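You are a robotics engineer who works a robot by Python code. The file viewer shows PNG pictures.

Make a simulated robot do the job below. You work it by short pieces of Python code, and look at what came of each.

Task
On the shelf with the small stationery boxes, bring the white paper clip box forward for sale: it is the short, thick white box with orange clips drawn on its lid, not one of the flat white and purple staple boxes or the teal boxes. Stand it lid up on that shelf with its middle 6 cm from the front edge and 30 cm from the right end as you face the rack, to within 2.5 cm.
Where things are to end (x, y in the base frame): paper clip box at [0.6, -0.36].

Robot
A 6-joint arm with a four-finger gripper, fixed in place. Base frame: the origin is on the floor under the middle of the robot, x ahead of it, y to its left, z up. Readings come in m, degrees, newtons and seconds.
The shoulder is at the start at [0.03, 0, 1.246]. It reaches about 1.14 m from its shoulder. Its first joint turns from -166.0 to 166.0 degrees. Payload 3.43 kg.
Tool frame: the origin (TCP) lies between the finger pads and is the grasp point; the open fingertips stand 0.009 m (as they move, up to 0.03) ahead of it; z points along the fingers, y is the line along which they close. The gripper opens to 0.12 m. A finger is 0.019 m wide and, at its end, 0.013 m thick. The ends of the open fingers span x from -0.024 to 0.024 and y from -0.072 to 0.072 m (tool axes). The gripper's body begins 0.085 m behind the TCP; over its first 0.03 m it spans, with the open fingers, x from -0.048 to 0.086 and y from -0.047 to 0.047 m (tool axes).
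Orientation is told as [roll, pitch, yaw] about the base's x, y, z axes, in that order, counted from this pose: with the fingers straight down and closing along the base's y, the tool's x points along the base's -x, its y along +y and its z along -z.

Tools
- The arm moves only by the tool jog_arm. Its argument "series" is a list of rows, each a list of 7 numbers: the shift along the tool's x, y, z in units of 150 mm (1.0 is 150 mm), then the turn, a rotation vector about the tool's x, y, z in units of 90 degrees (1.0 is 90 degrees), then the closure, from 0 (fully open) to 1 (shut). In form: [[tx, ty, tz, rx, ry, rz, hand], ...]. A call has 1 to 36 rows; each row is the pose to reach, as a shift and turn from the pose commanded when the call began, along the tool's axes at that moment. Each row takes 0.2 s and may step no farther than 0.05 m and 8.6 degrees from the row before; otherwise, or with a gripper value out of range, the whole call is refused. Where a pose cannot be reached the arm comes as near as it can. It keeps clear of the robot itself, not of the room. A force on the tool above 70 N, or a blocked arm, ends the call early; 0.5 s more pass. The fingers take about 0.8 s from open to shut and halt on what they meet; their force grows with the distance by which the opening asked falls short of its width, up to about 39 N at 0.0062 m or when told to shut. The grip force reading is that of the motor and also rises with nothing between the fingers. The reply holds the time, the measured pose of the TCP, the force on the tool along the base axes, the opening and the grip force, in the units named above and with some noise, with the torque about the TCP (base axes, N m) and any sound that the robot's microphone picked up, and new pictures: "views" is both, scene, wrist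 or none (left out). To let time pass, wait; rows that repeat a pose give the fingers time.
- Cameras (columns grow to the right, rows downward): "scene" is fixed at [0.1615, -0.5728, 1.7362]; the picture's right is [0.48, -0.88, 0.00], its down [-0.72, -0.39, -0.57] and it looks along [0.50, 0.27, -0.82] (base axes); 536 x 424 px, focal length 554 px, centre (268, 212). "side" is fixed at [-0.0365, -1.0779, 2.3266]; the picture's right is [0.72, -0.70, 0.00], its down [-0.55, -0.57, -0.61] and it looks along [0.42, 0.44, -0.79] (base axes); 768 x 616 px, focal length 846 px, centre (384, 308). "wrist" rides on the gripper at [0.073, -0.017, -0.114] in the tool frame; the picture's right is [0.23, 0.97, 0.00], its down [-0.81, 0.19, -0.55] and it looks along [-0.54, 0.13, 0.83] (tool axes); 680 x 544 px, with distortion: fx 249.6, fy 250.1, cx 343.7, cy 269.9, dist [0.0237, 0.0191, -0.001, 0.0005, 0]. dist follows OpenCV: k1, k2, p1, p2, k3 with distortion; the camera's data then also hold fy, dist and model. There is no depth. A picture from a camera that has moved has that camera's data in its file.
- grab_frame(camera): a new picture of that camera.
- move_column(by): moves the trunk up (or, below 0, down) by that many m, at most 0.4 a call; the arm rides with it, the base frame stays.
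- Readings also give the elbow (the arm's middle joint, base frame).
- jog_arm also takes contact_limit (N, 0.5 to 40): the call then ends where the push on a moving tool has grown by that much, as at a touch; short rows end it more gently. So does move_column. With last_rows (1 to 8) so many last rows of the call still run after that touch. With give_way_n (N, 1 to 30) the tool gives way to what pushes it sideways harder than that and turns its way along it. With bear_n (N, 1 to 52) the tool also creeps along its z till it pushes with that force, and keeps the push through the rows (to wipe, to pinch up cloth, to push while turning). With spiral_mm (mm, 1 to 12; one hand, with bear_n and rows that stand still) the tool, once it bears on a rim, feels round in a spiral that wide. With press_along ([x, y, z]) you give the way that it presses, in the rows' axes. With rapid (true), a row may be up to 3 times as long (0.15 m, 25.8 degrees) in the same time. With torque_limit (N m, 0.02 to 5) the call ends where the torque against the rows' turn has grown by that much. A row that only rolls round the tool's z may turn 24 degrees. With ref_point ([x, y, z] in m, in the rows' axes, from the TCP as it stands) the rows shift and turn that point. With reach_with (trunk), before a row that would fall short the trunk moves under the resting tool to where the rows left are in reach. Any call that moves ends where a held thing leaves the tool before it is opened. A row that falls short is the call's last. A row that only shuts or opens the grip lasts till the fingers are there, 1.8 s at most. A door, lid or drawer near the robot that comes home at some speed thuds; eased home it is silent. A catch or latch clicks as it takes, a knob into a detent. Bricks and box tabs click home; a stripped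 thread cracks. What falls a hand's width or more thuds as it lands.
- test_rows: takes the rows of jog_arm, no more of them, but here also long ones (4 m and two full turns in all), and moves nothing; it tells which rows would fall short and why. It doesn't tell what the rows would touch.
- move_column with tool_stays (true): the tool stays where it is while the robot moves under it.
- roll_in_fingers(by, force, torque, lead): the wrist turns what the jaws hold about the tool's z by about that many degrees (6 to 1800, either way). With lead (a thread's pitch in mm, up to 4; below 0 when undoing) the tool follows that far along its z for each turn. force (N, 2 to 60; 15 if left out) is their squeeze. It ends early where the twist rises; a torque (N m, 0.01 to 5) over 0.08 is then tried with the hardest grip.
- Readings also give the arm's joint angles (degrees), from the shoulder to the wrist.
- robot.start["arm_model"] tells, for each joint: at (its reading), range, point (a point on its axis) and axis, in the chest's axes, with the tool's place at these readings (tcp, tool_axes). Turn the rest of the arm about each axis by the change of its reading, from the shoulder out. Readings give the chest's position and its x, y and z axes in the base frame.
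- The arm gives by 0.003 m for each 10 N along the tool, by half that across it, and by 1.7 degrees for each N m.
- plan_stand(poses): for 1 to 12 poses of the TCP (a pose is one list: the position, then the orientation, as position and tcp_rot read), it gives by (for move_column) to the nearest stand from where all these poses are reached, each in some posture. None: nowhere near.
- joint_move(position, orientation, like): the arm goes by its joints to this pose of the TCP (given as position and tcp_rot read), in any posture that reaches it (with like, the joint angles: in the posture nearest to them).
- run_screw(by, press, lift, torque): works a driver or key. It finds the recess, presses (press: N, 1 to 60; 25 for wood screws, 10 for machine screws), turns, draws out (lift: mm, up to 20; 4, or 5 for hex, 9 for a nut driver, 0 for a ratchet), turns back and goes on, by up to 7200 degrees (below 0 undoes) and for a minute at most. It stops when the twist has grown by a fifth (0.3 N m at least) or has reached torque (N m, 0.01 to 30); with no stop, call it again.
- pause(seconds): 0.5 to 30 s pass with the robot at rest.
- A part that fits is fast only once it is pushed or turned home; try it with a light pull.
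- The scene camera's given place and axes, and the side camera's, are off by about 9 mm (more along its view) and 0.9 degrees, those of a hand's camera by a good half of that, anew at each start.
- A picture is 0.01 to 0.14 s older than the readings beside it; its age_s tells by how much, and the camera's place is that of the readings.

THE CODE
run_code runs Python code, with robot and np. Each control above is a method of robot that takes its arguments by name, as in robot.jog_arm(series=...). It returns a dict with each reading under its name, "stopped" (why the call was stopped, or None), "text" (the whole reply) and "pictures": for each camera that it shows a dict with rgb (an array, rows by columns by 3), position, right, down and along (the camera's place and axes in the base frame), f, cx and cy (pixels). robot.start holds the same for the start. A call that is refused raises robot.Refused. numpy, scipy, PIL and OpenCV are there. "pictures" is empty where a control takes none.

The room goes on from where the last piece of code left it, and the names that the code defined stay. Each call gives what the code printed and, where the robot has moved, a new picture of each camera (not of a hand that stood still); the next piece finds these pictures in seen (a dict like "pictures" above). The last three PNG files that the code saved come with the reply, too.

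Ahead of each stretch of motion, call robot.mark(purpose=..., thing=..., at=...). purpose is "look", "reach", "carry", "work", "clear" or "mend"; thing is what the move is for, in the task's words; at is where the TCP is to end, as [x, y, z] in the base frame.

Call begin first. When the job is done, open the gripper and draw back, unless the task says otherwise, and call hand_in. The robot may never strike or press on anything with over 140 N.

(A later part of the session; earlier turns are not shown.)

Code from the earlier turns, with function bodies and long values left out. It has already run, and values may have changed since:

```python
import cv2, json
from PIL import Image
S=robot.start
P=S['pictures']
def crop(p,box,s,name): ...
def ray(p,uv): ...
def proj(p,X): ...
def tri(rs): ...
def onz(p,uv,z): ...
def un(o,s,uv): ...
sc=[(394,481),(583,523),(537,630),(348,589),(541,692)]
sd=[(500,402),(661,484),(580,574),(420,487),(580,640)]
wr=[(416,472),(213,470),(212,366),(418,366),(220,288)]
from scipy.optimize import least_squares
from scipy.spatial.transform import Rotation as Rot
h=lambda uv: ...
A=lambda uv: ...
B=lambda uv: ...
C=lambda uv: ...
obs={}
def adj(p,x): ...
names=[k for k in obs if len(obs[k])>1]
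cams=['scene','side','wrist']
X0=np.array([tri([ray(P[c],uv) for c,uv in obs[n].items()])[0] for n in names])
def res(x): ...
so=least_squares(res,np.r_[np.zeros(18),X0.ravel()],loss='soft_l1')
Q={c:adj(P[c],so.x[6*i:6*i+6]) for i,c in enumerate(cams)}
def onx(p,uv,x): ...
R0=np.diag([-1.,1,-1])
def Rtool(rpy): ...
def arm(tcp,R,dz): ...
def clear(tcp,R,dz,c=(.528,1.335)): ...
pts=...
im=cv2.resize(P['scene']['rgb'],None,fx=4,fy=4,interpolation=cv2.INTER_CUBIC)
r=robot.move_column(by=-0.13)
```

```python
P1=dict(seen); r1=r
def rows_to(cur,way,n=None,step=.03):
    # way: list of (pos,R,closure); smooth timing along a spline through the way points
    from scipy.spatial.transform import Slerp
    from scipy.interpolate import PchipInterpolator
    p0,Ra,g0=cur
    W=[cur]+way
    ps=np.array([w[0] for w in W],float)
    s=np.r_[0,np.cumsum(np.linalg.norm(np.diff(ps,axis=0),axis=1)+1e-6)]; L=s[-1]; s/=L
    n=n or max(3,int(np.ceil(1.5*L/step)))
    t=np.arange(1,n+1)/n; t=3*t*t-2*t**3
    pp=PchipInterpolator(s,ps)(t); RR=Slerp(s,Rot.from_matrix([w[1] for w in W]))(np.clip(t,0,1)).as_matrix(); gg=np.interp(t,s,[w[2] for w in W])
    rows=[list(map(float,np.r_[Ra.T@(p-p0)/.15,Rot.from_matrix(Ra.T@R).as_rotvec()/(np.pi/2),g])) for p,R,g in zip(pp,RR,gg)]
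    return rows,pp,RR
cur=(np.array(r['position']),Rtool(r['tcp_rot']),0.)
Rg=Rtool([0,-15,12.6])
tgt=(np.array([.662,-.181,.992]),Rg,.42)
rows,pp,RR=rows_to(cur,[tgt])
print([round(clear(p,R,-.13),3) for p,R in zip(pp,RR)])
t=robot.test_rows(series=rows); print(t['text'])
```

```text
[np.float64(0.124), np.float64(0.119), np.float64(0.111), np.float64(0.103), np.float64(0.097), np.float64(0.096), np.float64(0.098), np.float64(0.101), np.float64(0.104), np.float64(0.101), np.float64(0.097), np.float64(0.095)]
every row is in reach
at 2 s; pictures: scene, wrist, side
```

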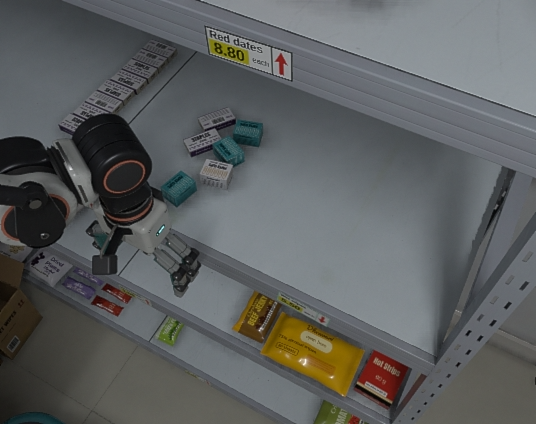

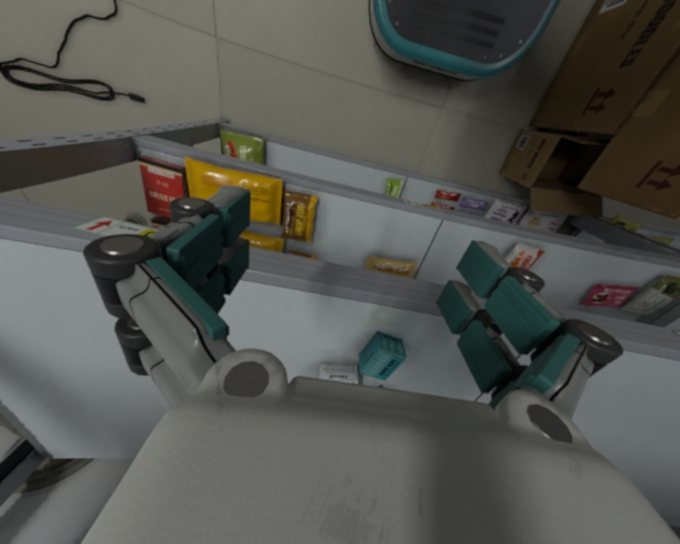

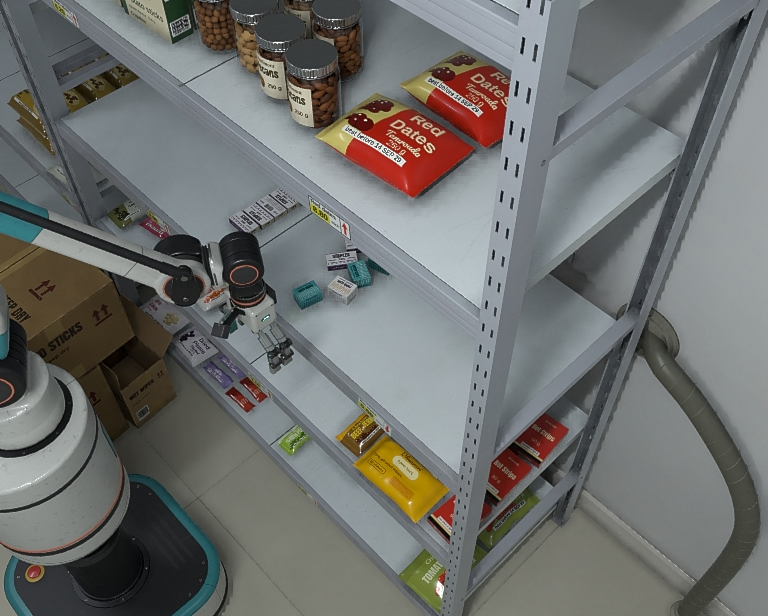

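```python
robot.mark(purpose='reach',thing='paper clip box',at=list(map(float,tgt[0])))
r=robot.jog_arm(series=rows); print(r['text']); cur=tgt
```

```text
t: 5.5
position: [0.6602, -0.181, 0.9945]
tcp_rot: [-0.1, -15.1, 12.6]
contact_force: [-0.1, -0.2, 0.0]
wrist_torque: [0.01, 0.0, -0.01]
grip_width: 0.0703
finger_force: 0.1
joint angles: [18.9, 29.4, 0.0, 130.1, 7.9, 77.1, -32.4]
elbow: [0.2247, -0.0638, 1.477]
joints allow a turn about the tool's z of: [200.0, -140.0]
trunk travel left (down, up): [-0.103, 0.437]
chest position: [0.0032, -0.0001, 1.1155]
chest axes: [[1.0, 0.0, -0.0029], [0.0, 1.0, 0.0003], [0.0029, -0.0003, 1.0]]
at 6 s; pictures: scene, wrist, side
```

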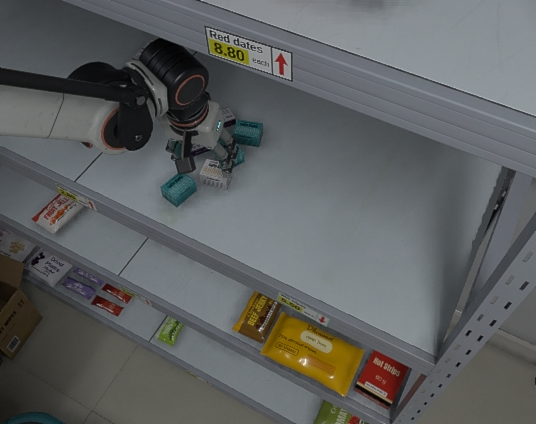

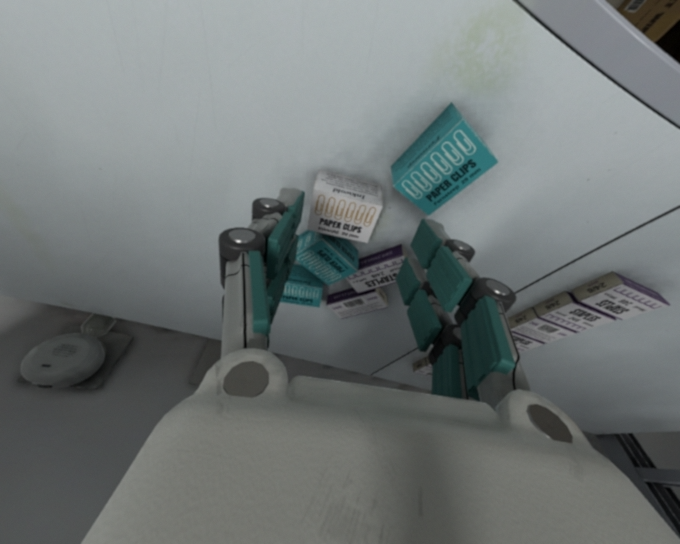

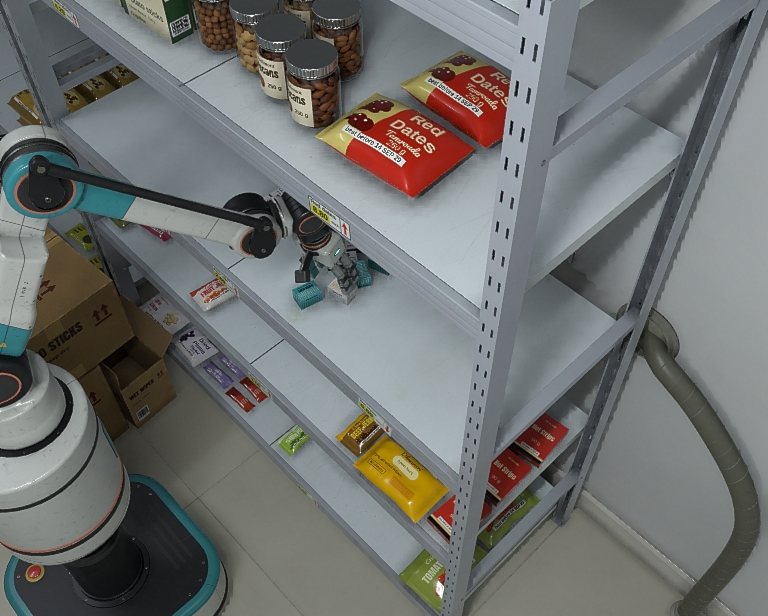

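```python
P2=dict(seen); r2=r
crop(P2['wrist'],(265,90,505,330),5,'a.png')
crop(P1['wrist'],(305,320,425,400),8,'b.png')
crop(P1['wrist'],(160,170,540,350),4,'c.png')
```

```text
at 6 s; pictures: a.png, b.png, c.png
```

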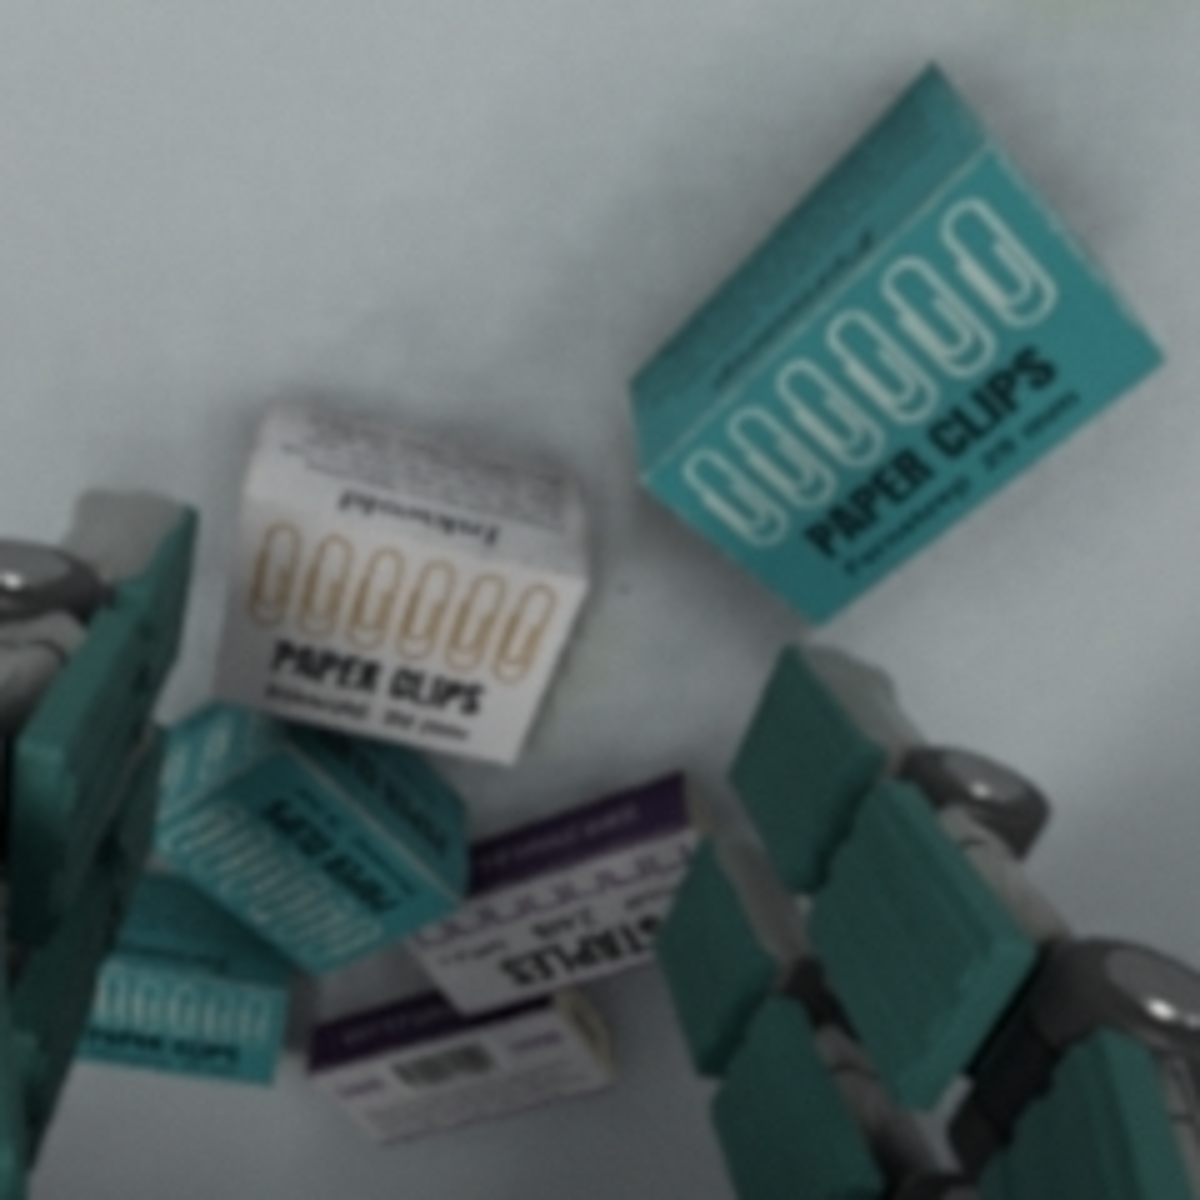

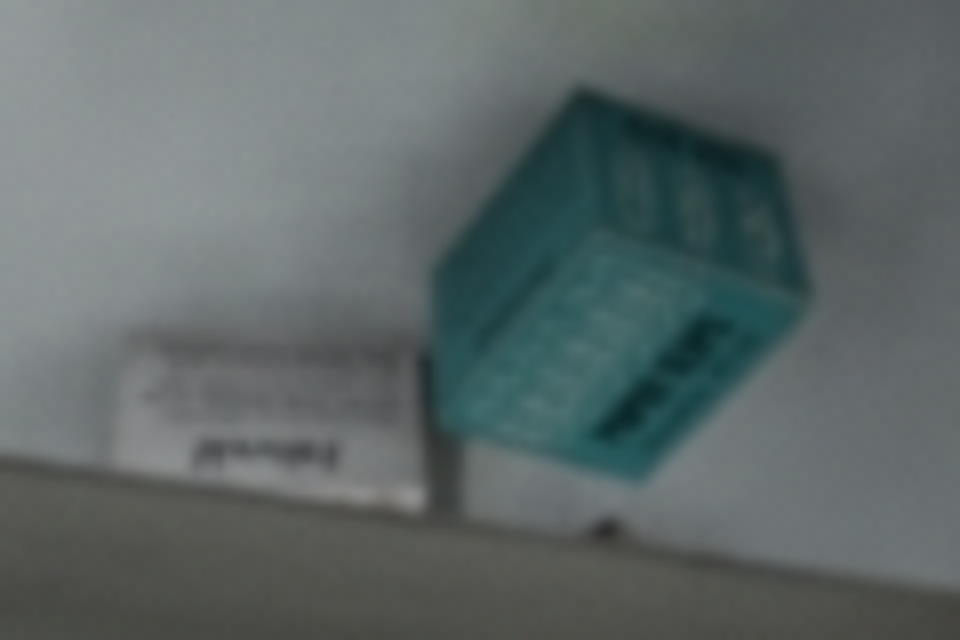

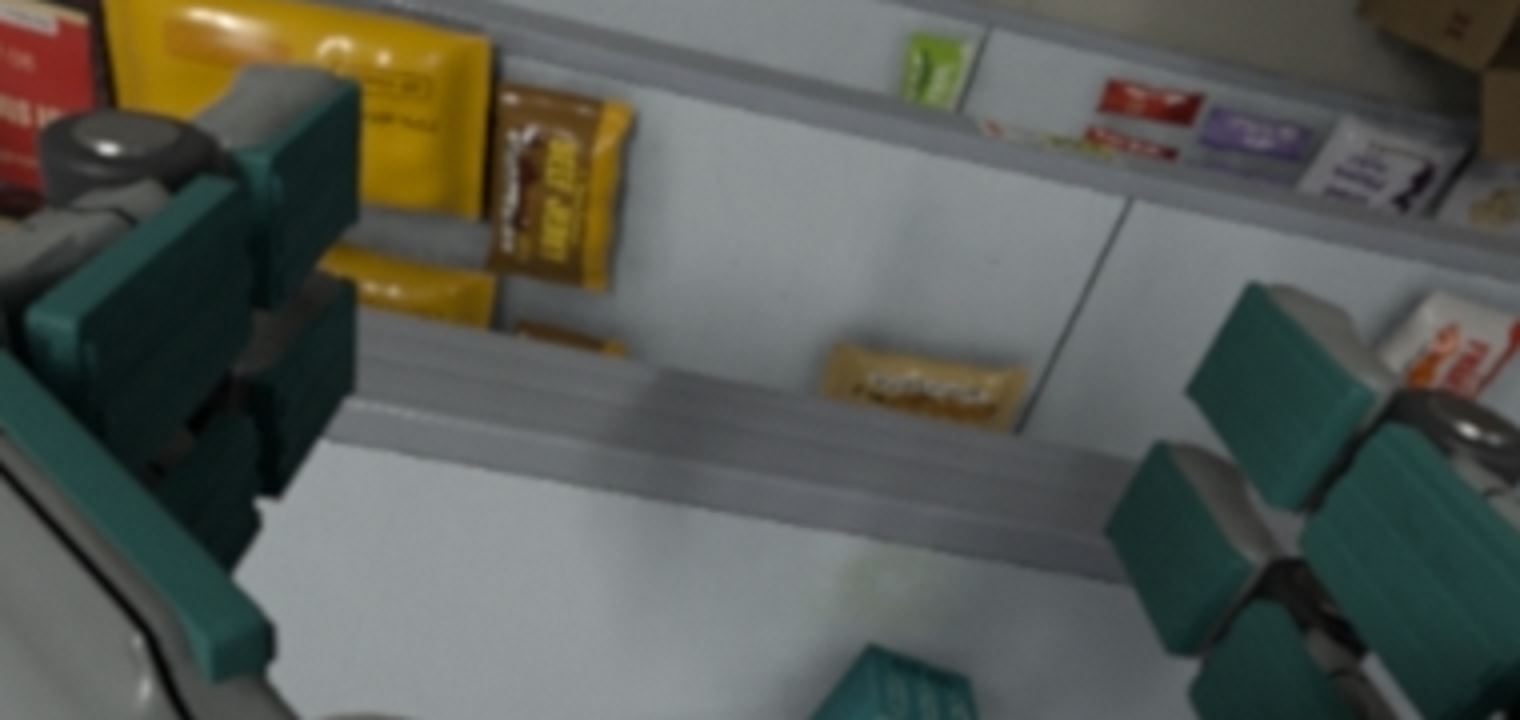

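```python
D=lambda uv: un((265,90),5,uv); E=lambda uv: un((305,320),8,uv); F=lambda uv: un((160,170),4,uv)
for n,uv in dict(box0=(514,766),box1=(213,697),box2=(243,503),box3=(588,582),box4=(272,402),t1far_left=(815,630),t1far_right=(641,478),t1near_left=(1168,358),t1near_right=(993,143),stBb=(682,770),stB=(696,826),stC=(462,1016),t2a=(318,978),t2b=(466,897),t2c=(293,740),t2d=(155,832)).items(): obs[n]['w2']=D(uv)
obs['box5']={'w2':D((574,472)),'w1':E((416,347)),'wrist':C((412,290))}
obs['box4']['w1']=E((130,340))
obs['t1nrb']={'w2':D((934,60)),'w1':E((580,85)),'wrist':C((523,93)),'side':B((216,680))}
obs['t1frb']={'w2':D((630,385)),'w1':E((433,272)),'wrist':C((424,245)),'side':B((383,595)),'scene':A((328,702))}
for n,uv in dict(t1far_left=(643,486),t1far_right=(441,428),t1near_left=(812,297),t1near_right=(603,231)).items(): obs[n]['w1']=E(uv)
del obs['t2c']['wrist']
names=[k for k in obs if len(obs[k])>1]
CP={'scene':P['scene'],'side':P['side'],'wrist':P['wrist'],'w1':P1['wrist'],'w2':P2['wrist']}
TP={'wrist':S,'w1':r1,'w2':r2}
def wadj(p,rd,x):
    R=Rtool(rd['tcp_rot']); return adj(p,np.r_[R@x[:3],R@x[3:6]])
def mk(x):
    Q={'scene':adj(CP['scene'],x[:6]),'side':adj(CP['side'],x[6:12])}
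    for c in TP: Q[c]=wadj(CP[c],TP[c],x[12:18])
    return Q
fo=[((1,1),(1250,284)),((2,1),(1186,390)),((-2,1),(1157,443)),((-1,1),(1105,530)),((1,-1),(359,84)),((2,-1),(358,215)),((-2,-1),(356,282)),((-1,-1),(355,388))]
fc=[((1,1),(785,645)),((2,1),(728,773)),((-2,1),(702,840)),((-1,1),(655,945)),((1,-1),(196,508)),((2,-1),(180,650)),((-2,-1),(168,728))]
def res2(x):
    Q=mk(x); r=[]
    for i in range(3):
        k=.55 if i==2 else 1
        r+=list(x[6*i:6*i+3]/(.006*k))+list(x[6*i+3:6*i+6]/np.radians(.55*k))
    zo,zc,xo,xi=x[18:22]
    r+=[(zo-.009)/.001,(xo-.0235)/.001,(xi-.005)/.001]
    for c,ff,T,w,z in(('w1',fo,F,.1194,zo),('w2',fc,D,.0703,zc)):
        for (a,b),uv in ff:
            X=np.array(TP[c]['position'])+Rtool(TP[c]['tcp_rot'])@np.array([np.sign(a)*(xo if abs(a)==1 else xi),b*w/2,z])
            r+=list((proj(Q[c],X)[0]-T(uv))/1.)
    X=dict(zip(names,x[22:].reshape(-1,3)))
    for n in names:
        for c,uv in obs[n].items(): r+=list((proj(Q[c],X[n])[0]-uv)/.6)
    r.append(X['tile'][2]/.002)
    r+=[(X[k][2]-X['box0'][2])/.0005 for k in('box1','box2','box3')]
    r+=[(X[k][2]-X['box4'][2])/.0005 for k in('box5','t1nrb','t1frb','stBb')]
    return np.array(r)
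X0=np.array([tri([ray(CP[c],uv) for c,uv in obs[n].items()])[0] for n in names])
s2=least_squares(res2,np.r_[so.x[:18],.009,.025,.024,.005,X0.ravel()],loss='soft_l1',x_scale=.01)
print(s2.cost,s2.x[:18].reshape(3,6)*[1,1,1,57.3,57.3,57.3],s2.x[18:22])
XX=dict(zip(names,s2.x[22:].reshape(-1,3))); Q=mk(s2.x)
bc=np.mean([XX['box%d'%i] for i in range(4)],0)
v=(XX['box0']-XX['box1']+XX['box3']-XX['box2'])/2; u=(XX['box0']-XX['box3']+XX['box1']-XX['box2'])/2
print('centre',bc,'len',np.linalg.norm(v),np.linalg.norm(u),'yaw',np.degrees(np.arctan2(-v[0],v[1])),np.degrees(np.arctan2(u[1],u[0])))
yaw=np.degrees(np.arctan2(-v[0],v[1])); Rb=Rot.from_euler('z',yaw,degrees=True).as_matrix()
for n in names: print(n,XX[n],Rb.T@(XX[n]-bc))
```

```text
36.37267938156676 [[ 0.0023  0.0018 -0.0081 -0.4207  0.1395  0.0895]
 [-0.0009 -0.0038  0.0046  0.4053  0.1449  0.2771]
 [-0.0029 -0.0058  0.      0.2008 -0.5807 -0.0239]] [0.0088 0.0248 0.0227 0.0051]
centre [ 0.6865 -0.1821  0.9274] len 0.052399566617519856 0.03758043105131742 yaw 12.612846502351685 12.511643869582365
box0 [ 0.6993 -0.1523  0.9274] [0.019  0.0263 0.    ]
box1 [ 0.7104 -0.2038  0.9274] [ 0.0186 -0.0264 -0.    ]
box2 [ 0.6741 -0.2115  0.9274] [-0.0186 -0.026   0.    ]
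box3 [ 0.6623 -0.1608  0.9274] [-0.019   0.0261  0.    ]
box4 [ 0.6737 -0.2112  0.8984] [-0.0189 -0.0256 -0.029 ]
wipFR [ 0.5468 -0.5576  0.5378] [-0.2184 -0.336  -0.3896]
wipFL [ 0.5442 -0.3537  0.5324] [-0.1764 -0.1364 -0.395 ]
wipBR [ 0.6556 -0.552   0.5407] [-0.111  -0.3542 -0.3867]
seam [0.5499 0.0464 0.5289] [-0.0835  0.2529 -0.3984]
seam2 [0.5571 0.0534 0.0775] [-0.0749  0.2581 -0.8499]
tile [ 0.3108  0.1065 -0.0001] [-0.3036  0.3636 -0.9275]
labTL [ 0.5366 -0.2998  1.3833] [-0.172  -0.0821  0.4559]
labTR [ 0.5384 -0.3944  1.3874] [-0.1909 -0.1748  0.46  ]
labBR [ 0.5348 -0.3977  1.3567] [-0.1951 -0.1772  0.4293]
labBL [ 0.5341 -0.3028  1.3522] [-0.1751 -0.0845  0.4248]
t1far_left [ 0.6545 -0.1249  0.9252] [-0.0187  0.0628 -0.0022]
t1far_right [ 0.645  -0.163   0.9266] [-0.0364  0.0278 -0.0008]
t1near_left [ 0.6027 -0.1136  0.9246] [-0.0669  0.0852 -0.0028]
t1near_right [ 0.594  -0.1511  0.926 ] [-0.0836  0.0504 -0.0014]
stA [ 0.7298 -0.0774  0.9092] [ 0.0651  0.0928 -0.0182]
stB [ 0.7072 -0.1082  0.9135] [ 0.0363  0.0676 -0.0139]
stBb [ 0.7074 -0.1094  0.8984] [ 0.0362  0.0664 -0.029 ]
stC [ 0.7821 -0.1192  0.9157] [ 0.107   0.0405 -0.0117]
t2a [ 0.7689 -0.1598  0.9293] [0.0853 0.0037 0.0019]
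t2b [ 0.736  -0.1426  0.9251] [ 0.0569  0.0278 -0.0023]
t2c [ 0.7155 -0.1878  0.9238] [ 0.027  -0.0118 -0.0035]
t2d [ 0.7515 -0.2028  0.9225] [ 0.0589 -0.0344 -0.0049]
box5 [ 0.662  -0.1622  0.8985] [-0.0196  0.0248 -0.0289]
t1nrb [ 0.594  -0.1519  0.8982] [-0.0837  0.0497 -0.0292]
t1frb [ 0.6455 -0.1625  0.8983] [-0.0357  0.028  -0.0291]
at 6 s; pictures: none, as the robot has not moved
```

```python
g=bc+Rb@np.array([.0005,-.0005,0]); g[2]=.9365
cur=(np.array(r['position']),Rg,.42)
mid=g+Rb@np.array([-.004,0,0])+[0,0,.028]
rows,pp,RR=rows_to(cur,[(mid,Rg,.45),(g,Rg,.45)],n=7)
robot.mark(purpose='reach',thing='paper clip box',at=list(map(float,g)))
r=robot.jog_arm(series=rows,contact_limit=5); print(g,r['text'])
```

```text
[ 0.6871 -0.1825  0.9365] t: 8.6
position: [0.6872, -0.1821, 0.9348]
tcp_rot: [-0.1, -15.0, 12.6]
contact_force: [-0.6, -0.8, 0.8]
wrist_torque: [-0.01, -0.04, 0.0]
grip_width: 0.0672
finger_force: 0.0
joint angles: [18.2, 37.5, 0.0, 135.2, 7.7, 77.0, -31.7]
elbow: [0.2729, -0.0809, 1.4441]
joints allow a turn about the tool's z of: [200.0, -140.0]
trunk travel left (down, up): [-0.103, 0.437]
chest position: [0.0037, -0.0002, 1.1155]
chest axes: [[1.0, 0.0, -0.0034], [0.0, 1.0, 0.0004], [0.0034, -0.0004, 1.0]]
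at 9 s; pictures: scene, wrist, side
```

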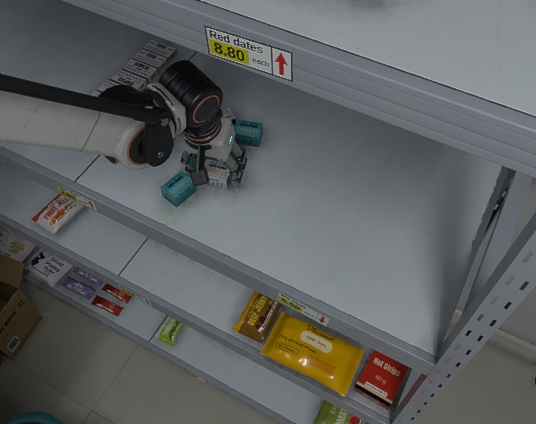

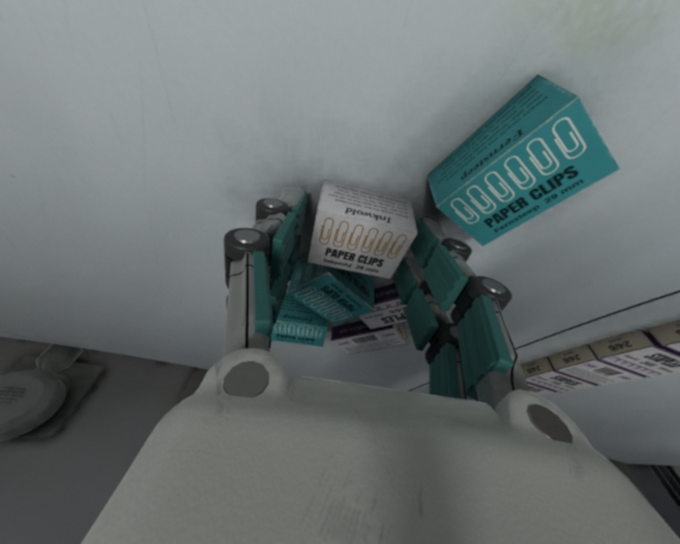

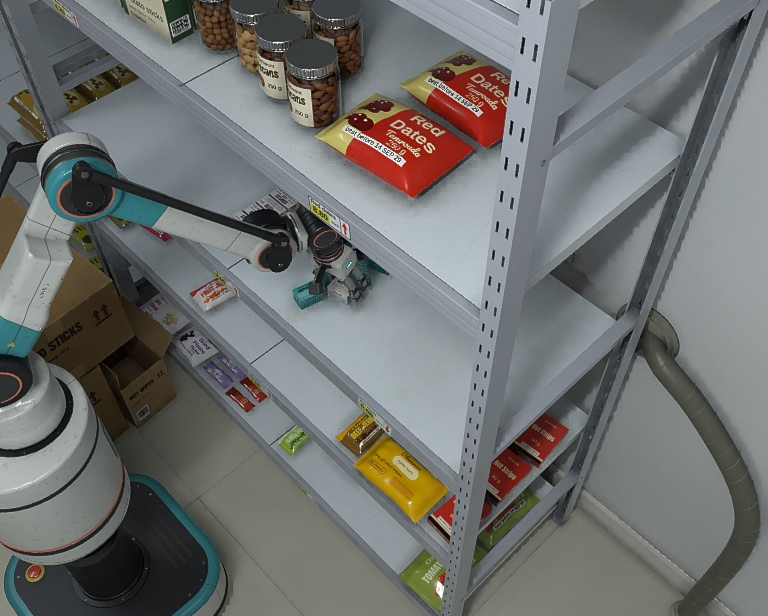

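```python
P3=dict(seen); r3=r
robot.mark(purpose='reach',thing='paper clip box',at=list(map(float,g)))
r=robot.jog_arm(series=[[0,0,0,0,0,0,.605]]); print(r['text'])
```

```text
t: 9.9
position: [0.687, -0.1834, 0.9361]
tcp_rot: [0.0, -15.0, 12.6]
contact_force: [0.1, 0.0, 0.9]
mean force: [0.09, 0.08, 0.56]
wrist_torque: [0.04, -0.03, -0.01]
grip_width: 0.0507
finger_force: 18.6
joint angles: [18.3, 37.5, 0.0, 135.2, 7.8, 77.1, -31.8]
elbow: [0.2695, -0.0786, 1.4471]
joints allow a turn about the tool's z of: [200.0, -140.0]
trunk travel left (down, up): [-0.103, 0.437]
chest position: [0.0034, -0.0001, 1.1155]
chest axes: [[1.0, 0.0, -0.0032], [0.0, 1.0, 0.0002], [0.0032, -0.0002, 1.0]]
at 10 s; pictures: scene, wrist, side
```

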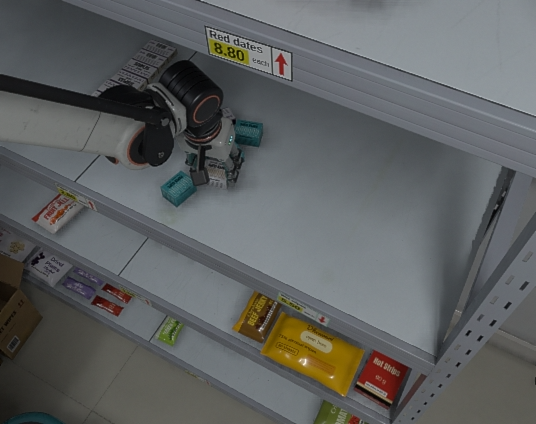

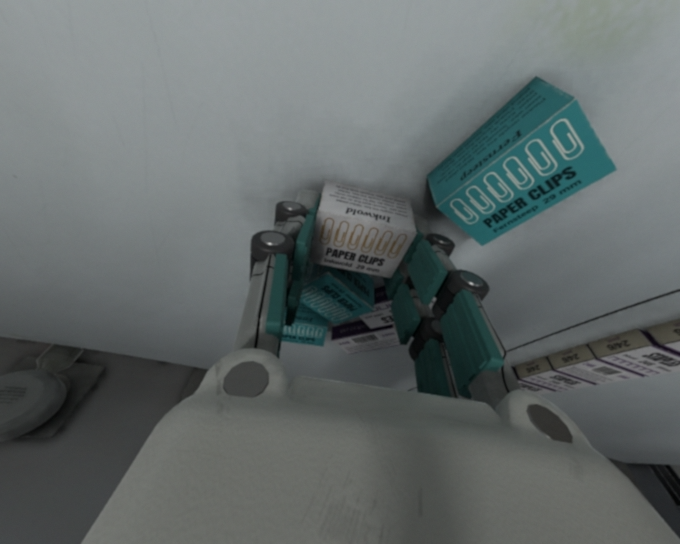

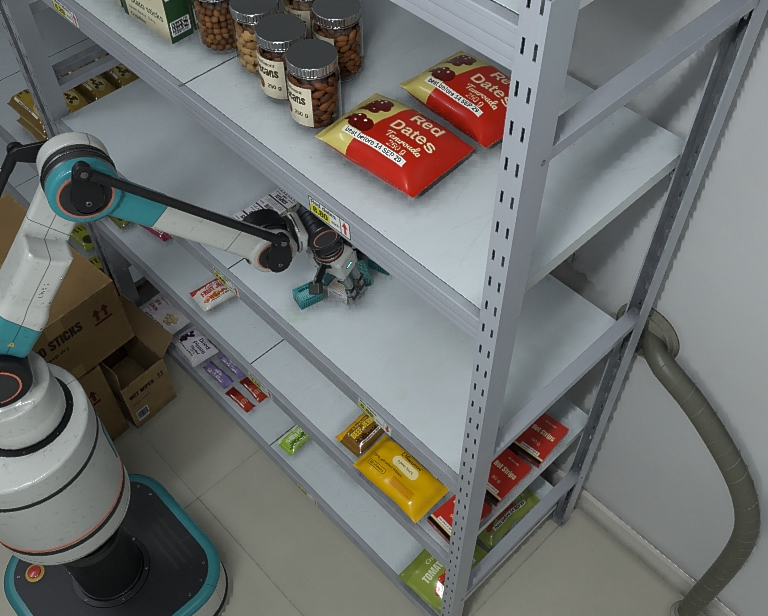

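```python
P4=dict(seen); r4=r
p0=np.array(r['position']); Rp=Rtool([0,-15,0]); G=.605
way=[(p0+[-.002,-.002,.028],Rg,G),(p0+[-.018,-.04,.046],Rtool([0,-15,10]),G),(np.array([.608,-.343,.972]),Rp,G),(np.array([.6005,-.36,.946]),Rp,G)]
rows,pp,RR=rows_to((p0,Rg,G),way,n=15)
cl=min(clear(p,R,-.13) for p,R in zip(pp,RR)); print(cl)
t=robot.test_rows(series=rows); print(t['text'])
if cl>.088 and 'every row' in t['text']:
    robot.mark(purpose='carry',thing='paper clip box',at=[.6005,-.36,.936])
    r=robot.jog_arm(series=rows); print(r['text'])
```

```text
0.0951543507409718
every row is in reach
t: 13.8
position: [0.6012, -0.3586, 0.9453]
tcp_rot: [0.0, -14.8, -0.4]
contact_force: [0.0, -0.2, -1.3]
wrist_torque: [0.01, 0.0, 0.02]
grip_width: 0.0507
finger_force: 18.4
joint angles: [35.2, 36.2, 0.0, 134.5, 8.7, 77.7, -35.8]
elbow: [0.2322, -0.1391, 1.4524]
joints allow a turn about the tool's z of: [200.0, -130.0]
trunk travel left (down, up): [-0.103, 0.437]
chest position: [0.0029, -0.0009, 1.1153]
chest axes: [[1.0, 0.0, -0.0029], [0.0, 1.0, 0.0011], [0.0029, -0.0011, 1.0]]
at 14 s; pictures: scene, wrist, side
```

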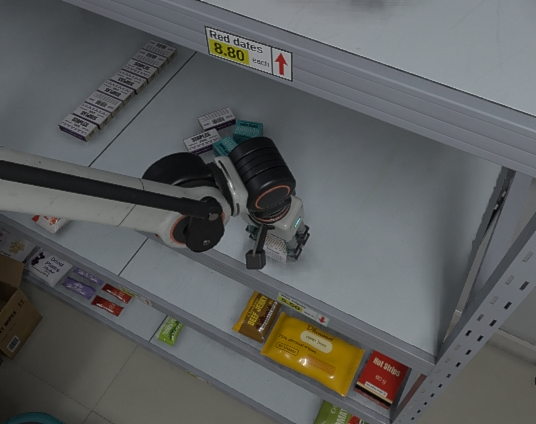

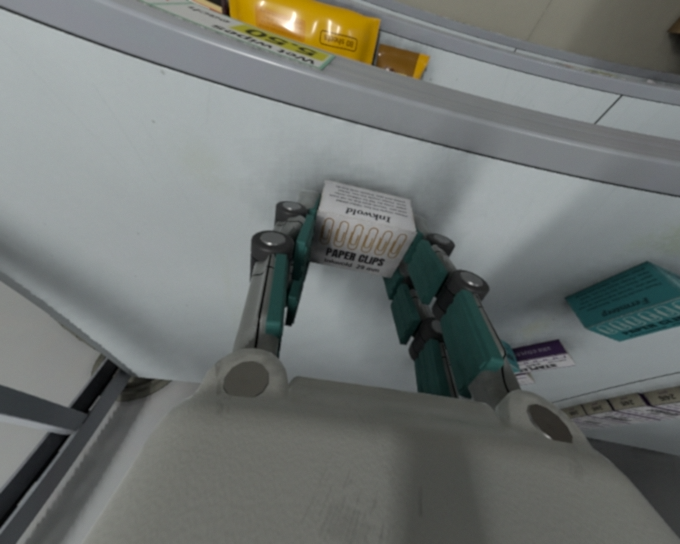

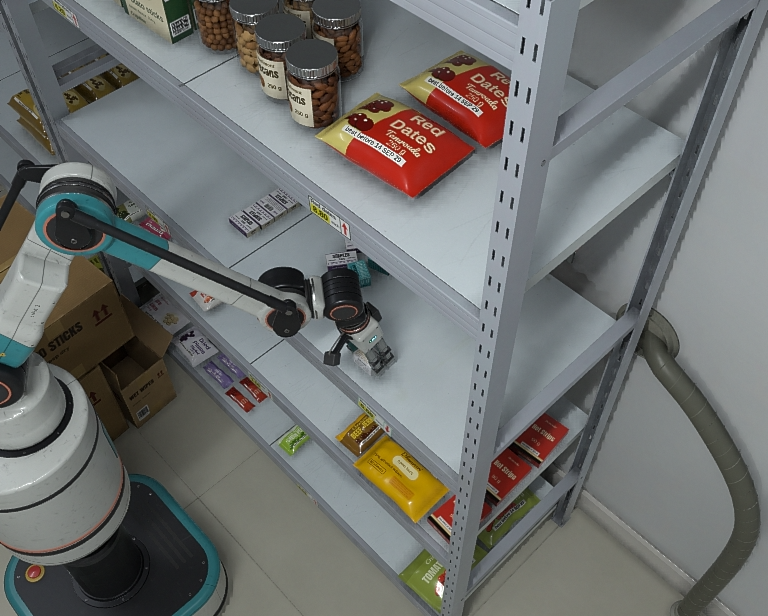

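```python
w=wadj(seen['wrist'],r,s2.x[12:18])
print([onz(w,uv,.8985) for uv in [(100,44),(400,135),(600,181)]])
d=np.array([-.0007,-.001,-.0108])
rows=[list(map(float,np.r_[Rp.T@d*k/.15,0,0,0,G])) for k in(.35,.65,.85,1)]
robot.mark(purpose='carry',thing='paper clip box',at=[.6005,-.36,.935])
r=robot.jog_arm(series=rows,contact_limit=3); print(r['text'])
```

```text
[array([ 0.5524, -0.485 ,  0.8985]), array([ 0.5522, -0.349 ,  0.8985]), array([ 0.5511, -0.2345,  0.8985])]
t: 15.3
position: [0.5998, -0.3599, 0.9381]
tcp_rot: [0.1, -14.8, -0.4]
contact_force: [-0.2, 0.2, -0.4]
wrist_torque: [-0.02, 0.0, 0.01]
grip_width: 0.0507
finger_force: 17.8
joint angles: [35.4, 37.0, 0.0, 135.6, 8.7, 77.8, -36.0]
elbow: [0.2356, -0.147, 1.4489]
joints allow a turn about the tool's z of: [200.0, -130.0]
trunk travel left (down, up): [-0.103, 0.437]
chest position: [0.0029, -0.0009, 1.1153]
chest axes: [[1.0, 0.0, -0.0029], [0.0, 1.0, 0.0012], [0.0029, -0.0012, 1.0]]
stopped in row 4: the force on the tool changed by as much as was asked; the commanded pose now lies on the row's line, as far along as the tool got
at 15 s; pictures: scene, wrist, side
```

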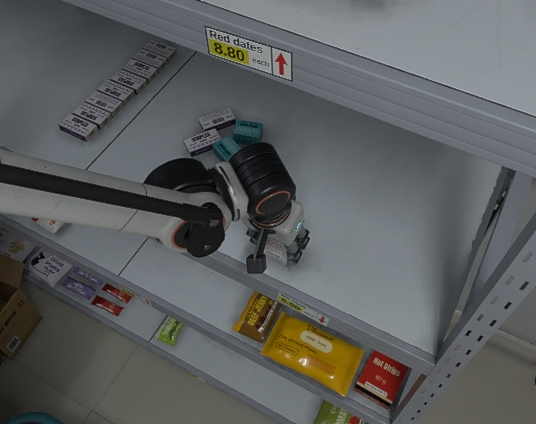

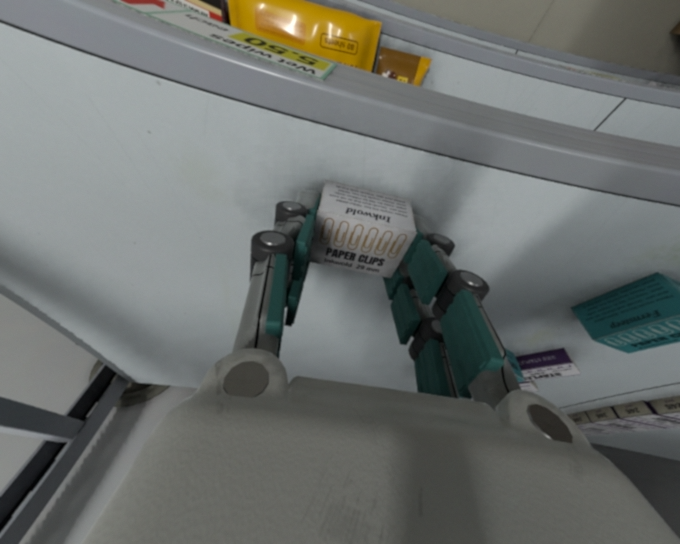

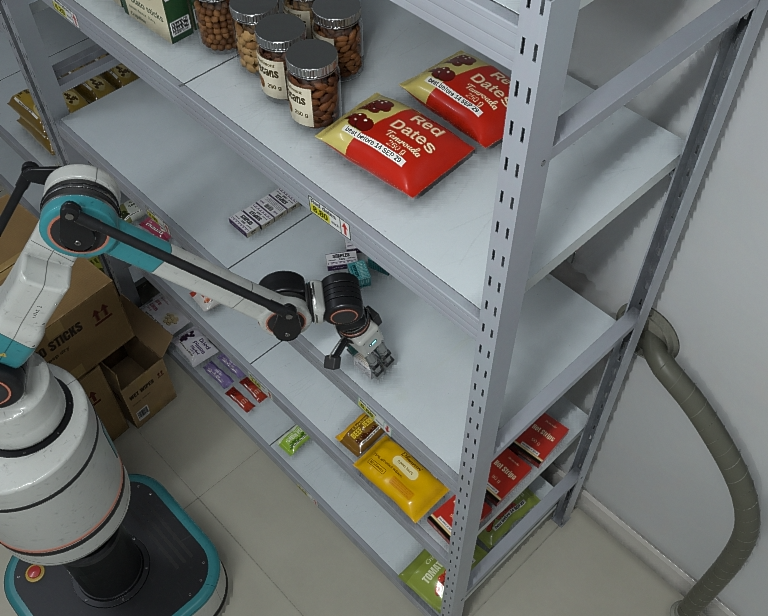

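```python
p0=np.array(r['position'])
end=np.array([.465,-.33,1.005])
rows,pp,RR=rows_to((p0,Rp,.4),[(p0+[-.015,0,.045],Rp,.1),(end,Rp,0.)],n=10)
print(min(clear(p,R,-.13) for p,R in zip(pp,RR)))
robot.mark(purpose='clear',thing='paper clip box',at=list(map(float,end)))
r=robot.jog_arm(series=[[0,0,0,0,0,0,.4]]+rows); print(r['text'])
```

```text
0.11020364034431847
t: 18.4
position: [0.4651, -0.3301, 1.0026]
tcp_rot: [0.2, -15.1, -0.5]
contact_force: [0.1, -0.5, -0.1]
wrist_torque: [0.01, -0.02, -0.03]
grip_width: 0.1183
finger_force: 0.0
joint angles: [41.7, 17.5, 0.0, 135.4, 10.3, 78.7, -42.3]
elbow: [0.1224, -0.0851, 1.5127]
joints allow a turn about the tool's z of: [210.0, -130.0]
trunk travel left (down, up): [-0.103, 0.437]
chest position: [0.0032, -0.001, 1.1145]
chest axes: [[1.0, 0.0, -0.002], [0.0, 1.0, 0.0008], [0.002, -0.0008, 1.0]]
at 18 s; pictures: scene, wrist, side
```

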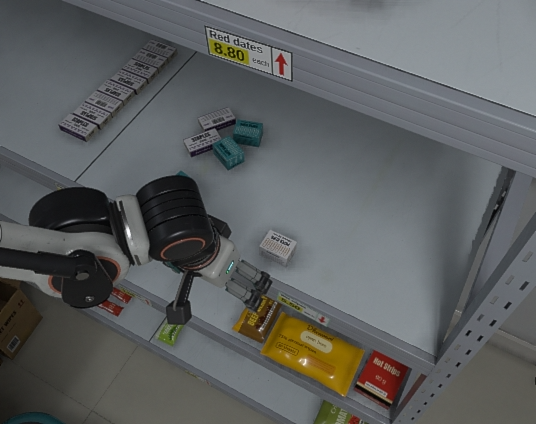

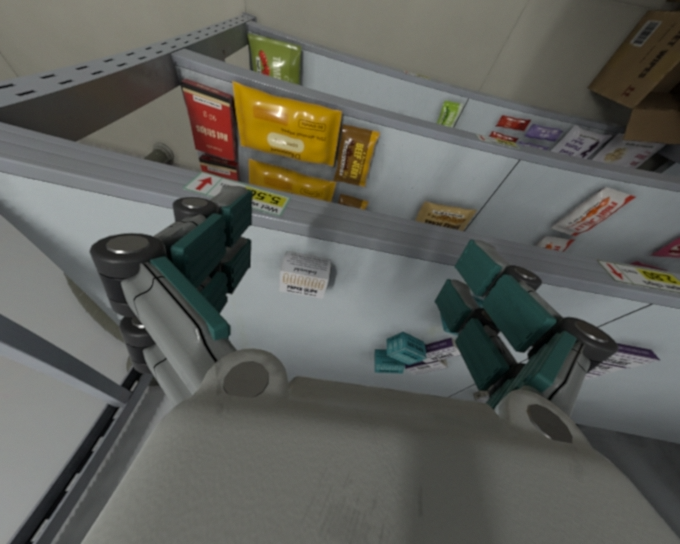

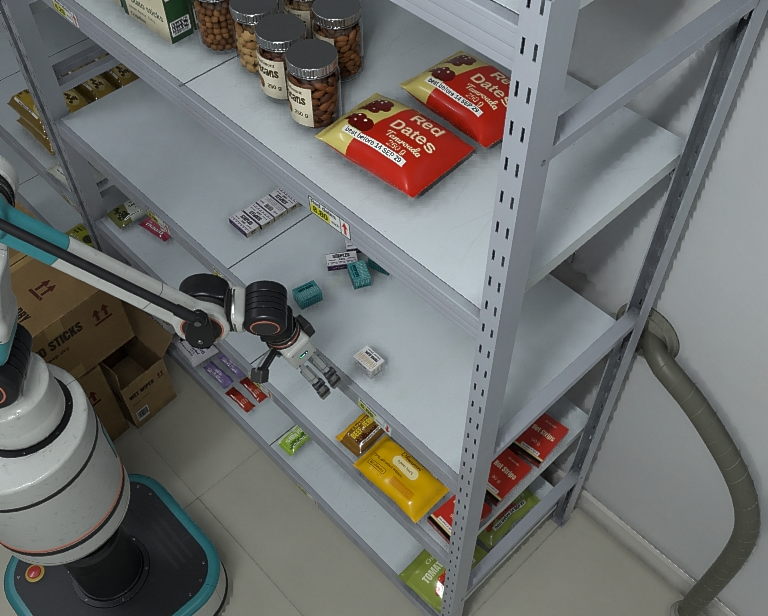

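```python
print('lid middle',onz(Q['scene'],(278,243.5),.9275),onz(Q['side'],(369,358),.9275))
print('board front right corner',onz(Q['scene'],h((872,714)),.8985),'beam front',onz(Q['scene'],un((150,210),6,(760,482)),.8985))
a=P['side']['rgb'][225:395,275:405]; b=seen['side']['rgb'][225:395,275:405]
im=cv2.resize(np.hstack([a,b]),None,fx=5,fy=5,interpolation=cv2.INTER_CUBIC)
u=proj(Q['side'],np.array([.6,-.36,.9275]))[0]
cv2.circle(im,(int((u[0]-275+130)*5+2),int((u[1]-225)*5+2)),4,(255,0,0),-1)
Image.fromarray(im).save('a.png')
```

```text
lid middle [ 0.5992 -0.3581  0.9275] [ 0.5992 -0.3598  0.9275]
board front right corner [ 0.5519 -0.6593  0.8985] beam front [ 0.5344 -0.3899  0.8985]
at 18 s; pictures: a.png
```

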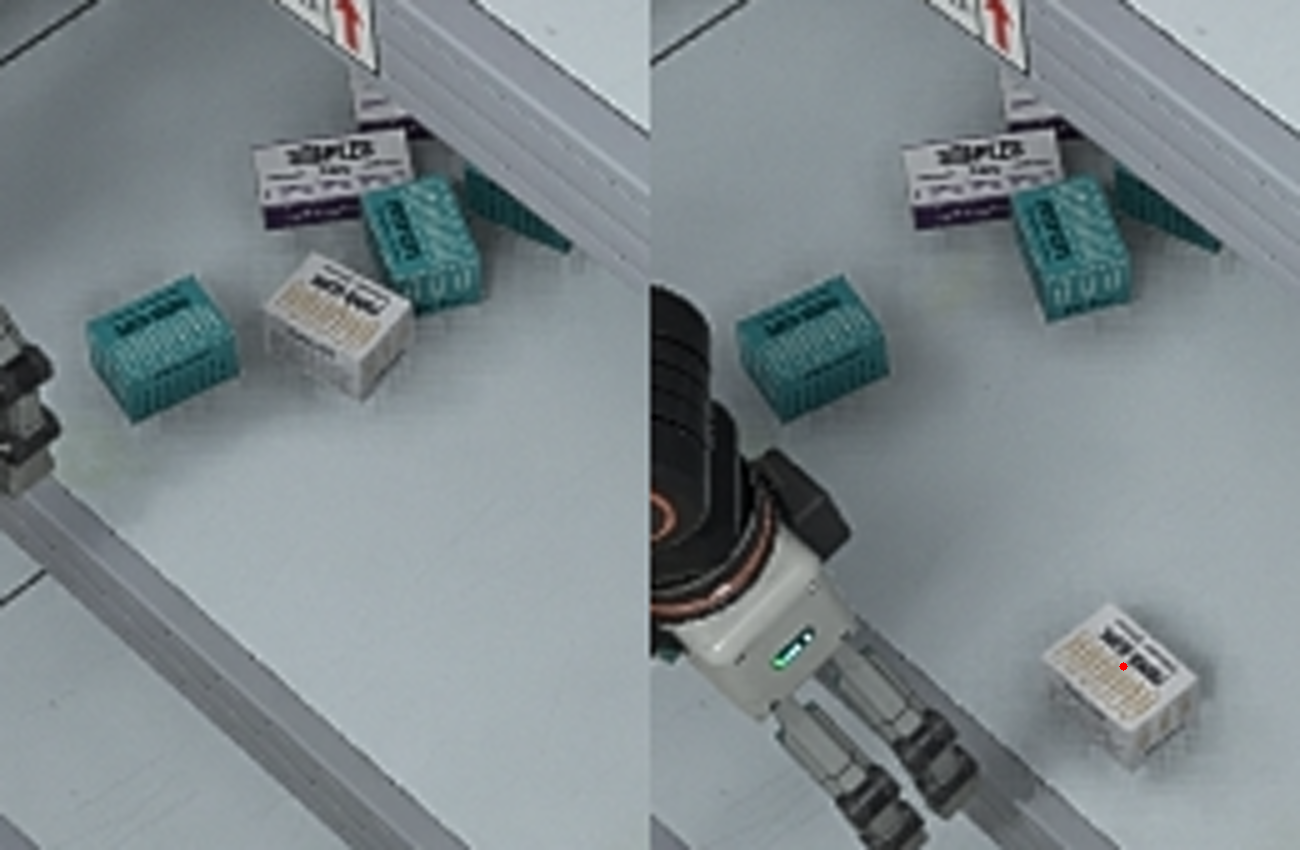

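Request:
hand_in()

```text
Handed in.
```

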